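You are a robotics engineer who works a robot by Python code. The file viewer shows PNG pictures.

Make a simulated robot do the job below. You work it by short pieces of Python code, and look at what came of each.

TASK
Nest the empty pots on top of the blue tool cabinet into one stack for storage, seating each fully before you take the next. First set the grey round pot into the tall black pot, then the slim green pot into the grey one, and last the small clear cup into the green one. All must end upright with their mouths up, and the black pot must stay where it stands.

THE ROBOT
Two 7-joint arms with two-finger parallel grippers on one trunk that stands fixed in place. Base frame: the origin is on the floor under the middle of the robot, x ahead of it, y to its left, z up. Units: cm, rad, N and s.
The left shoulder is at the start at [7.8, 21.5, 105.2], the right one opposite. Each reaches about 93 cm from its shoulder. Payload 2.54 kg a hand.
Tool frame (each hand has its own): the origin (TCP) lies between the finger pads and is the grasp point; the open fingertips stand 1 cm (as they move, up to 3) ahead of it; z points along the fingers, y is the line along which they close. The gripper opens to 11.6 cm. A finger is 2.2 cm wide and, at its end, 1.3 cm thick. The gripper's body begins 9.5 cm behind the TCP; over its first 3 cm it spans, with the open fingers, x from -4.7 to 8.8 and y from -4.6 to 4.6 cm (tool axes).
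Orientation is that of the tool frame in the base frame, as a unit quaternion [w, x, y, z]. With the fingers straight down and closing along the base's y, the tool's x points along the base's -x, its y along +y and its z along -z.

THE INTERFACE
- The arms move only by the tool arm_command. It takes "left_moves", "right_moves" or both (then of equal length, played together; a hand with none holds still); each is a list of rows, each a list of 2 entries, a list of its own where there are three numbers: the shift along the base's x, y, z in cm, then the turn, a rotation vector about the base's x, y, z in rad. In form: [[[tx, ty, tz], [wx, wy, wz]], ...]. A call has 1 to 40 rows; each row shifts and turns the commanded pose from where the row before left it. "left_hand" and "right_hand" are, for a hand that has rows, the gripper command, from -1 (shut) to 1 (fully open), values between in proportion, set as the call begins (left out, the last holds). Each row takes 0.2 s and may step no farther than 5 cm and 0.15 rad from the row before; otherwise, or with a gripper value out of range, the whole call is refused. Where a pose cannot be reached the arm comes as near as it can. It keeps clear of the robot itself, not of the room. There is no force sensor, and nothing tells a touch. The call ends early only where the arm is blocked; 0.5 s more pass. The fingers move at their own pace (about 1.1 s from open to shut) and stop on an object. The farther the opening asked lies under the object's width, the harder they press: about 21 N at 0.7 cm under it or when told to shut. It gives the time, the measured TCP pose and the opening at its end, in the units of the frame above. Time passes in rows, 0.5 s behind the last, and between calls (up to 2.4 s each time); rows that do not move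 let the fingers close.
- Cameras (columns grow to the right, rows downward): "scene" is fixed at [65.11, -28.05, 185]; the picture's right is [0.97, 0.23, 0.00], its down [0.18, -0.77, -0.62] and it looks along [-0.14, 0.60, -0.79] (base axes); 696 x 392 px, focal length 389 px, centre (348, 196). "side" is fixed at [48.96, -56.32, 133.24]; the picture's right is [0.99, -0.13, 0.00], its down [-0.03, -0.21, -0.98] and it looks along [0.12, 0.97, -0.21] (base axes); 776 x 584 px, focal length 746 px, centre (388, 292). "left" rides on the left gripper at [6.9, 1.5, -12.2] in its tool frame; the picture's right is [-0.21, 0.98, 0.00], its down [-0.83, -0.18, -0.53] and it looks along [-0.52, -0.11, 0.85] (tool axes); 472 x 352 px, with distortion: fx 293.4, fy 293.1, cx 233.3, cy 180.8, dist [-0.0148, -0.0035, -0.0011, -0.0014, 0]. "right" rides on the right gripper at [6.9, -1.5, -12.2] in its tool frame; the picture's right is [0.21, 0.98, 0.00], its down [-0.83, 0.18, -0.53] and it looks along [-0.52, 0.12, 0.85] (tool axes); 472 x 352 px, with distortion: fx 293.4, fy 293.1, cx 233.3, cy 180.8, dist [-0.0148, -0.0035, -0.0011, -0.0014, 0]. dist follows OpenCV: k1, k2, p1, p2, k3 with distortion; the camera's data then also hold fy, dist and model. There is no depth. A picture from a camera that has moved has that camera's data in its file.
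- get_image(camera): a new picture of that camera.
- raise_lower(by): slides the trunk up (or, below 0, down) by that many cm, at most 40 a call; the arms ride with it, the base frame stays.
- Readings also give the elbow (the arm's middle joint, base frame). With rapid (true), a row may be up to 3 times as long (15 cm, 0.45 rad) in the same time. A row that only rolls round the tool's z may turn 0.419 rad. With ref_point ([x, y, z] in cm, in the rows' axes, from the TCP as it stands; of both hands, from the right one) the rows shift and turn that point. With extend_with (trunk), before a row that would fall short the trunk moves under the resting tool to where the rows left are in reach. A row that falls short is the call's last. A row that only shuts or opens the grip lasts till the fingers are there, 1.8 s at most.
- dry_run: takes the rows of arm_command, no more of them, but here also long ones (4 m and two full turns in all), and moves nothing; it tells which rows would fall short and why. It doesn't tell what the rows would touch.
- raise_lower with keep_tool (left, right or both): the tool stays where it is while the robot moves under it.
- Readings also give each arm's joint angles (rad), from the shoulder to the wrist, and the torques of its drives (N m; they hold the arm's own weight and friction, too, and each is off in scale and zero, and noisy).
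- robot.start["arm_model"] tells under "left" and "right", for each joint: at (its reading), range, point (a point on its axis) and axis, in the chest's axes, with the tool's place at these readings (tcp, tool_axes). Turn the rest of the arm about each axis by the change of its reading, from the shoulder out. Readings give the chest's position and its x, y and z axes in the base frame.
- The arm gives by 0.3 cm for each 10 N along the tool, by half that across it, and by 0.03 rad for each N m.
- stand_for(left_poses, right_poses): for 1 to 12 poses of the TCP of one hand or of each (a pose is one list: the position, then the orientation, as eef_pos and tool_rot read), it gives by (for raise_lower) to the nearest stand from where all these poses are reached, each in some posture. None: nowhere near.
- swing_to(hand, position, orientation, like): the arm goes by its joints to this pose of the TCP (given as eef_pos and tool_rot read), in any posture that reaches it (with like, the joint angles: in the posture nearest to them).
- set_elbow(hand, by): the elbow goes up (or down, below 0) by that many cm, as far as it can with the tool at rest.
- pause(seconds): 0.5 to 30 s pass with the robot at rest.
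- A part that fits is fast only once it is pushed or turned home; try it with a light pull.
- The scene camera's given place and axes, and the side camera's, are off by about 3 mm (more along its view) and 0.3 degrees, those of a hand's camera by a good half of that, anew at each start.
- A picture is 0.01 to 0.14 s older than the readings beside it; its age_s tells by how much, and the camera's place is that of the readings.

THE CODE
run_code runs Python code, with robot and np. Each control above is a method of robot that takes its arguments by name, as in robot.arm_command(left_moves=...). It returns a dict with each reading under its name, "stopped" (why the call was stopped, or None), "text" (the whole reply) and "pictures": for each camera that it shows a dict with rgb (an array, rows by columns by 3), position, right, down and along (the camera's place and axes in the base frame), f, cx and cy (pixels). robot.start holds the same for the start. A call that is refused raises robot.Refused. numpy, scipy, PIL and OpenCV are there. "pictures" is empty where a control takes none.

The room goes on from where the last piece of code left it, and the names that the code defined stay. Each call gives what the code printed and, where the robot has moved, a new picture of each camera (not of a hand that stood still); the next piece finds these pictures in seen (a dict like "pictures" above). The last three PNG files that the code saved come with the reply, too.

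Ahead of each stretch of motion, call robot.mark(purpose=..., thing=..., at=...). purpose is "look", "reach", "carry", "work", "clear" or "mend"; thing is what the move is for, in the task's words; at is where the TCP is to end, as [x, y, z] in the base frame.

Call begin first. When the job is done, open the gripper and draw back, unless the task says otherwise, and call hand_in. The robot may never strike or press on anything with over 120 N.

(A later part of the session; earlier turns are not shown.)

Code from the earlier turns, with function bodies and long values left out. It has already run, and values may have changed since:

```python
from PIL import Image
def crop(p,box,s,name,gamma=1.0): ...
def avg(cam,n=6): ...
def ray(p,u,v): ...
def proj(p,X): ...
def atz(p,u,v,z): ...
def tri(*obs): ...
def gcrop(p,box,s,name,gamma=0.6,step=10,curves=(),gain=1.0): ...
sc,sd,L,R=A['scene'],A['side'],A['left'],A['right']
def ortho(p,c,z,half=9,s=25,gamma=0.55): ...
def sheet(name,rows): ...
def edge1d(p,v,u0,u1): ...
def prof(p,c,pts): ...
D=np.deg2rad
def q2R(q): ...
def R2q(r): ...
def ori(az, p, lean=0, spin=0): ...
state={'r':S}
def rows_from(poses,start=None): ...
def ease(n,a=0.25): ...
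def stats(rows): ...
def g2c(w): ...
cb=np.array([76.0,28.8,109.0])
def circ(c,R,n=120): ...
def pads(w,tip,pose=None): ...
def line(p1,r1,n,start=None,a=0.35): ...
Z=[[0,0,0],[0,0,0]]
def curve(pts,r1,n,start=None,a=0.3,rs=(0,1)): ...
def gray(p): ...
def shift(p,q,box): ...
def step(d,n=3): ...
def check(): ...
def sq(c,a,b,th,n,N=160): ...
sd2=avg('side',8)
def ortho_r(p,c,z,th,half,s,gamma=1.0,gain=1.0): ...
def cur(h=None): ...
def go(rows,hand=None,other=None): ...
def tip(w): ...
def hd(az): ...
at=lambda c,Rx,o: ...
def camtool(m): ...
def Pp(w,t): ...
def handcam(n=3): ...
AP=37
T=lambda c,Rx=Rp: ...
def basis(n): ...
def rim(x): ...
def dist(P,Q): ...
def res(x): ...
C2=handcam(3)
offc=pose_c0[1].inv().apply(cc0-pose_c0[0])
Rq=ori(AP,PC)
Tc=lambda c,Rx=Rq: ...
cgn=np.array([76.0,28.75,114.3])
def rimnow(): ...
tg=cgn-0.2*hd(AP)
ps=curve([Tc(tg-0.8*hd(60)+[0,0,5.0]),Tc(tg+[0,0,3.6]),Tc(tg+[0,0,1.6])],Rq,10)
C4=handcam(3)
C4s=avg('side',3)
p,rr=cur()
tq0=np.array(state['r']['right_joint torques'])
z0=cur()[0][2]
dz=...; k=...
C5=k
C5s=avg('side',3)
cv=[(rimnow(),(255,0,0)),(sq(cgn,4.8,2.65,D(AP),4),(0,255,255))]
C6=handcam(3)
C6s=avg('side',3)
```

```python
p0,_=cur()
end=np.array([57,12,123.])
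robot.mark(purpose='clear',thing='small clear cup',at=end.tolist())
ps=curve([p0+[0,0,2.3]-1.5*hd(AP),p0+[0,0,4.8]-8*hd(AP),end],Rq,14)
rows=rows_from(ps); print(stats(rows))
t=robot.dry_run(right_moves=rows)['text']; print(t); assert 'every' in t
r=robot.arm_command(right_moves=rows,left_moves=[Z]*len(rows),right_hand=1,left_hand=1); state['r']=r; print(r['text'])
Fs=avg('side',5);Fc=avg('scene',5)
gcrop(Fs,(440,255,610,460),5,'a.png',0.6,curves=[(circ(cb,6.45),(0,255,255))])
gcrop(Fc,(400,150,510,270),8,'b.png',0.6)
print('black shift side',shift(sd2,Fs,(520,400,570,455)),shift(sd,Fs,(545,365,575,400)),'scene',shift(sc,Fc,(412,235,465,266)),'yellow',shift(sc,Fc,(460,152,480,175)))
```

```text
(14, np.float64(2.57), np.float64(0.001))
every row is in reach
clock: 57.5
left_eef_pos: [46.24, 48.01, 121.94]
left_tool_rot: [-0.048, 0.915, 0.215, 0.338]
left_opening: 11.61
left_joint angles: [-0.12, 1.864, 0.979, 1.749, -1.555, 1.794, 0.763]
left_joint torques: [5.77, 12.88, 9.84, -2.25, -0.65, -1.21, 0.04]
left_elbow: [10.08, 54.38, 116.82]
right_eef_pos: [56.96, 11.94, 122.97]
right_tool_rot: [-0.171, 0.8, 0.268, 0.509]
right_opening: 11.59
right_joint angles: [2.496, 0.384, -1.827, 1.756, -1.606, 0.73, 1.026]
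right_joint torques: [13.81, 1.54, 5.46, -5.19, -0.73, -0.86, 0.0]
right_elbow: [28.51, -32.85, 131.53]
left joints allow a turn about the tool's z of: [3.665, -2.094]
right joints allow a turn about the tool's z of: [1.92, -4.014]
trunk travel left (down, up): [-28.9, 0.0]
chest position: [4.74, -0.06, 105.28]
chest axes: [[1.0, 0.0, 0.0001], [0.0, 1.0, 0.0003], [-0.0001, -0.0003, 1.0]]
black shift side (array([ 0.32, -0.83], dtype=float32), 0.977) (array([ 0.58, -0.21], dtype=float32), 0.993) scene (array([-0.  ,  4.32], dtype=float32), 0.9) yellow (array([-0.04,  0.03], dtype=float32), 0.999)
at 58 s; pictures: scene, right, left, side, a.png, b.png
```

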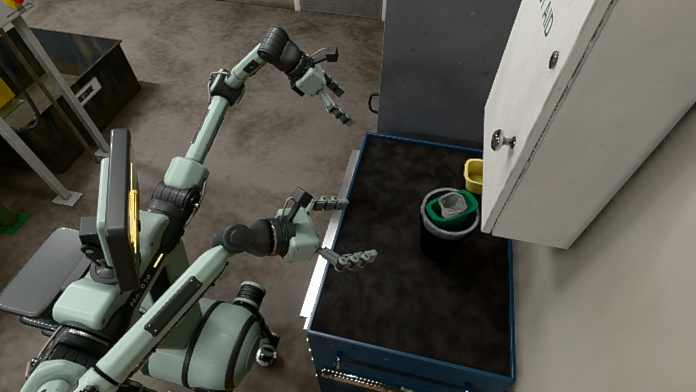

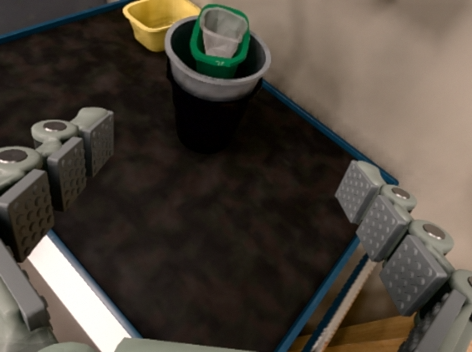

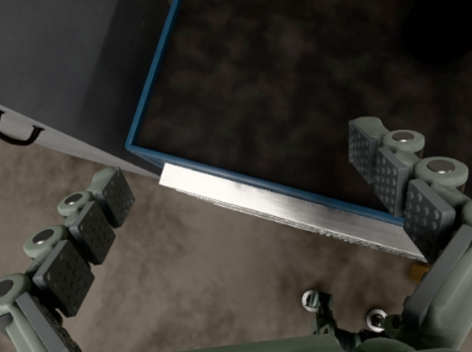

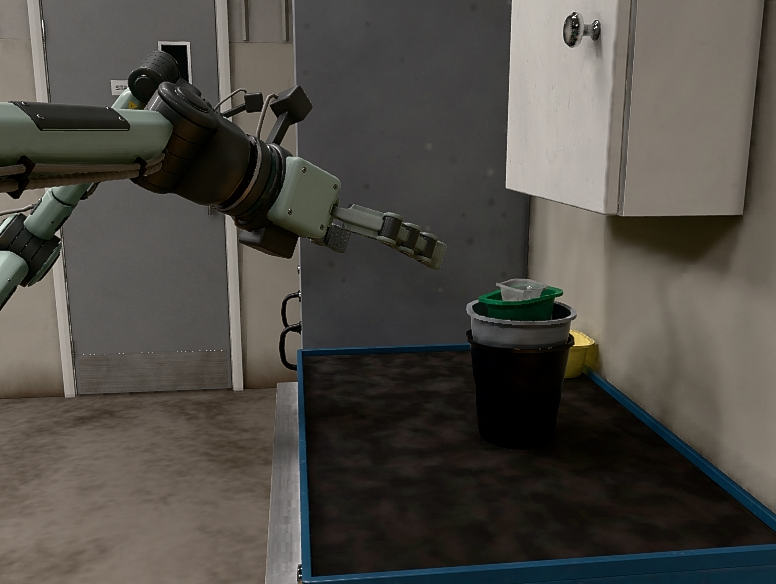

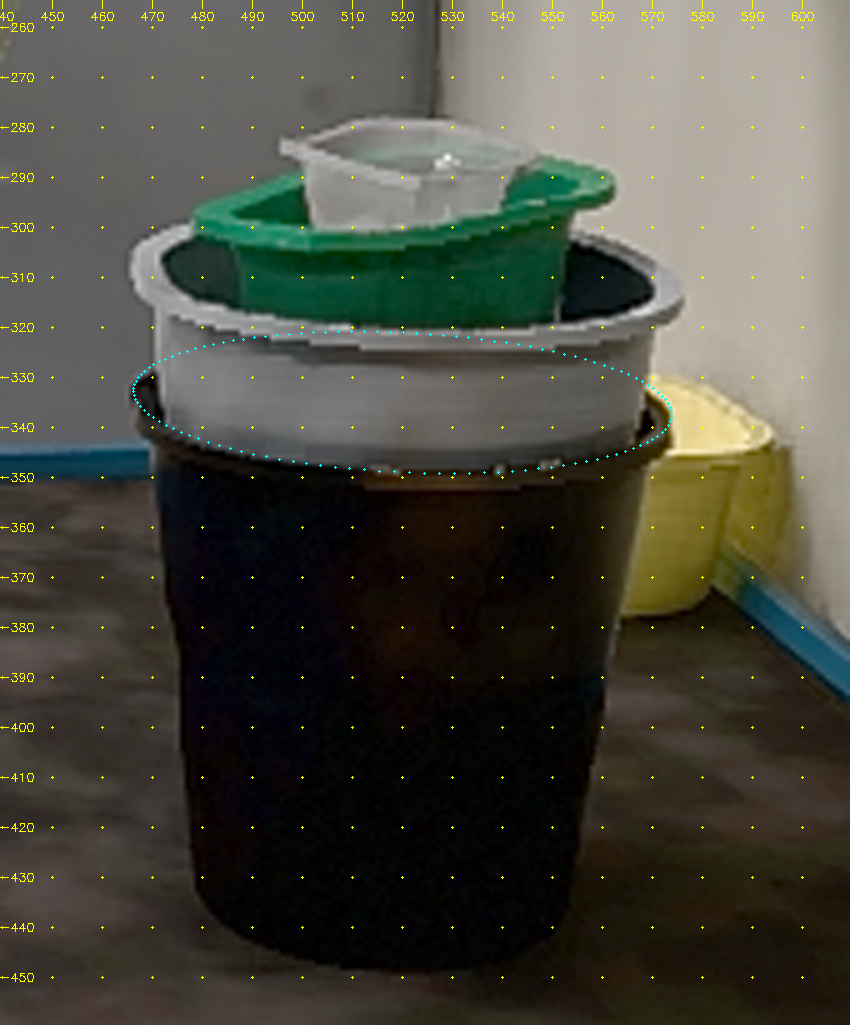

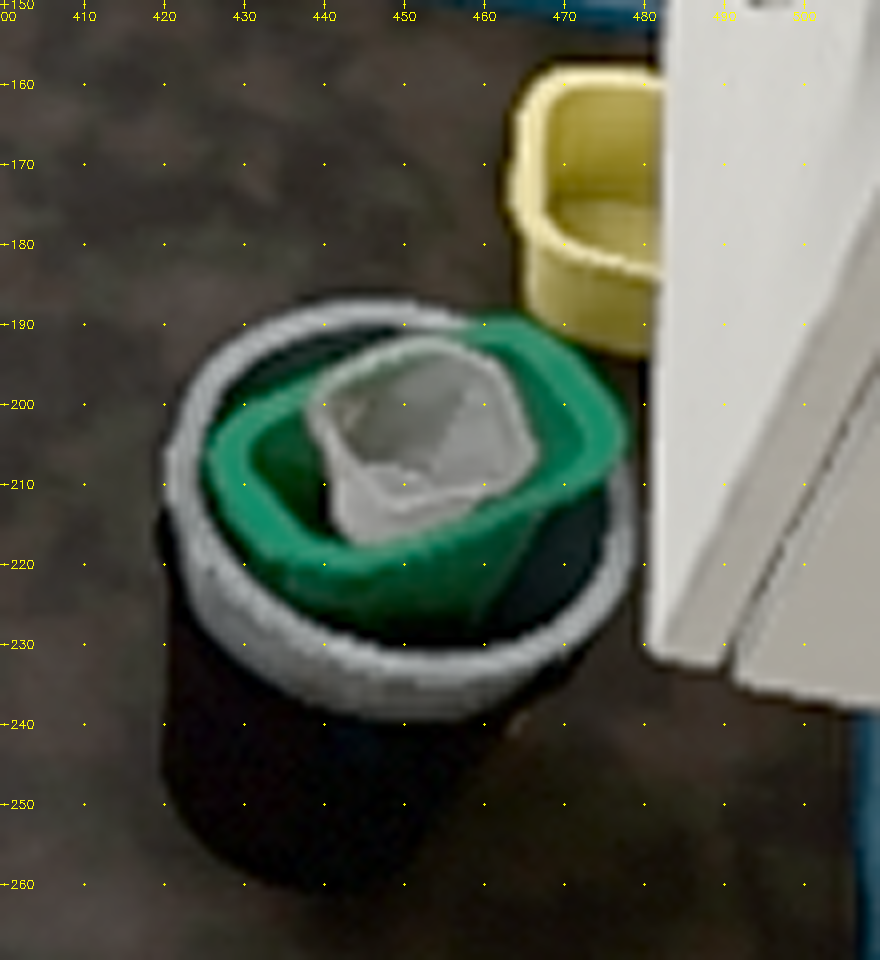

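```python
r=robot.pause(seconds=3)
Es=avg('side',5);Ec=avg('scene',6)
print('cup',shift(Fs,Es,(492,274,550,298)),'green',shift(Fs,Es,(475,292,565,315)),'grey',shift(Fs,Es,(555,305,582,328)))
print('black foot scene',shift(sc,Ec,(414,243,458,266)),'side',shift(sd,Es,(500,425,562,455)))
a=gcrop(sc,(410,225,470,270),9,None,0.4,step=5);b=gcrop(Ec,(410,225,470,270),9,None,0.4,step=5)
Image.fromarray(np.hstack([a,b])).save('a.png')
```

```text
cup (array([ 0.  , -0.02], dtype=float32), 1.0) green (array([-0.,  0.], dtype=float32), 1.0) grey (array([-0.01, -0.  ], dtype=float32), 1.0)
black foot scene (array([-0.11,  0.33], dtype=float32), 0.986) side (array([0.41, 0.73], dtype=float32), 0.992)
at 61 s; pictures: scene, side, a.png
```

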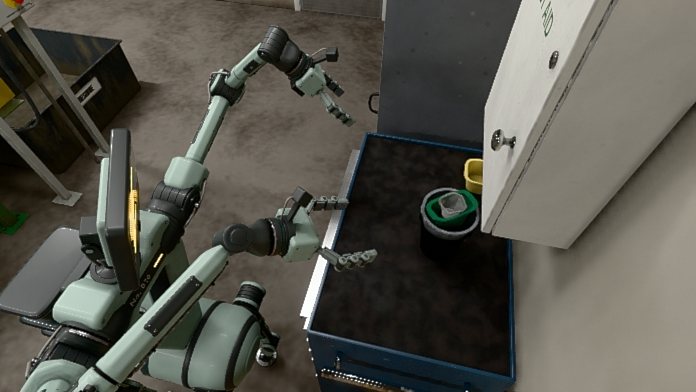

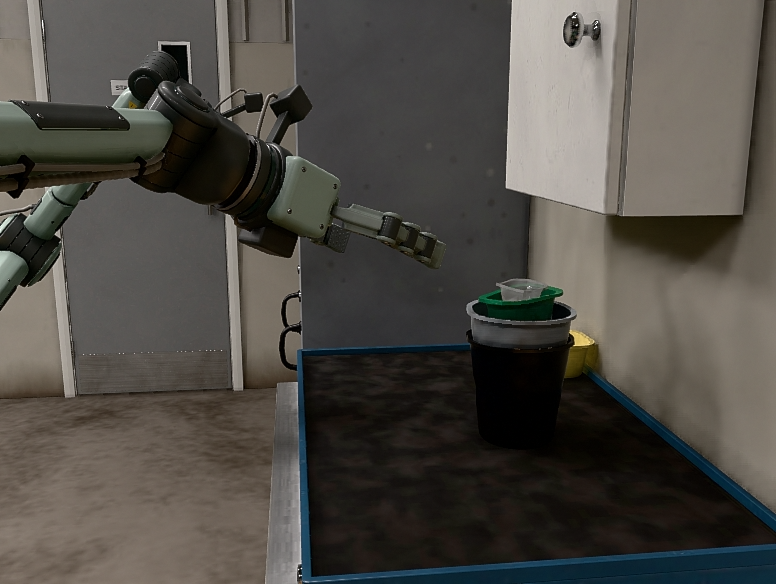

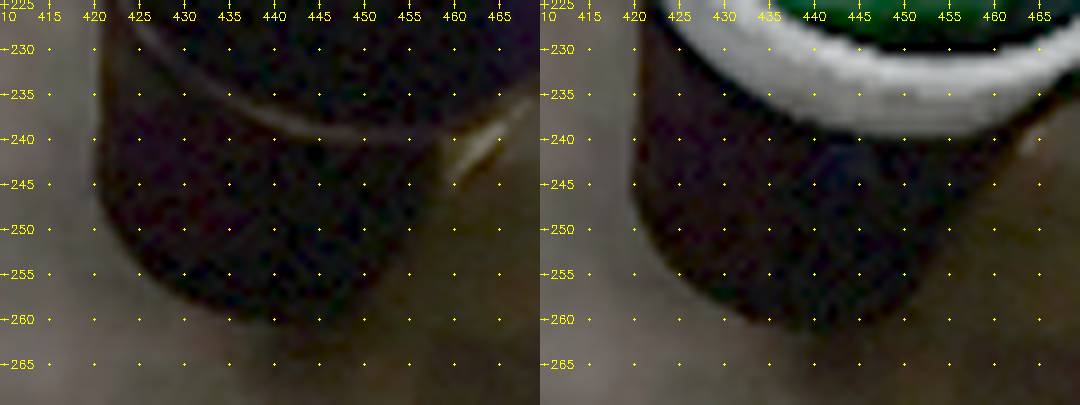

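Request:
hand_in()

```text
Handed in.
```

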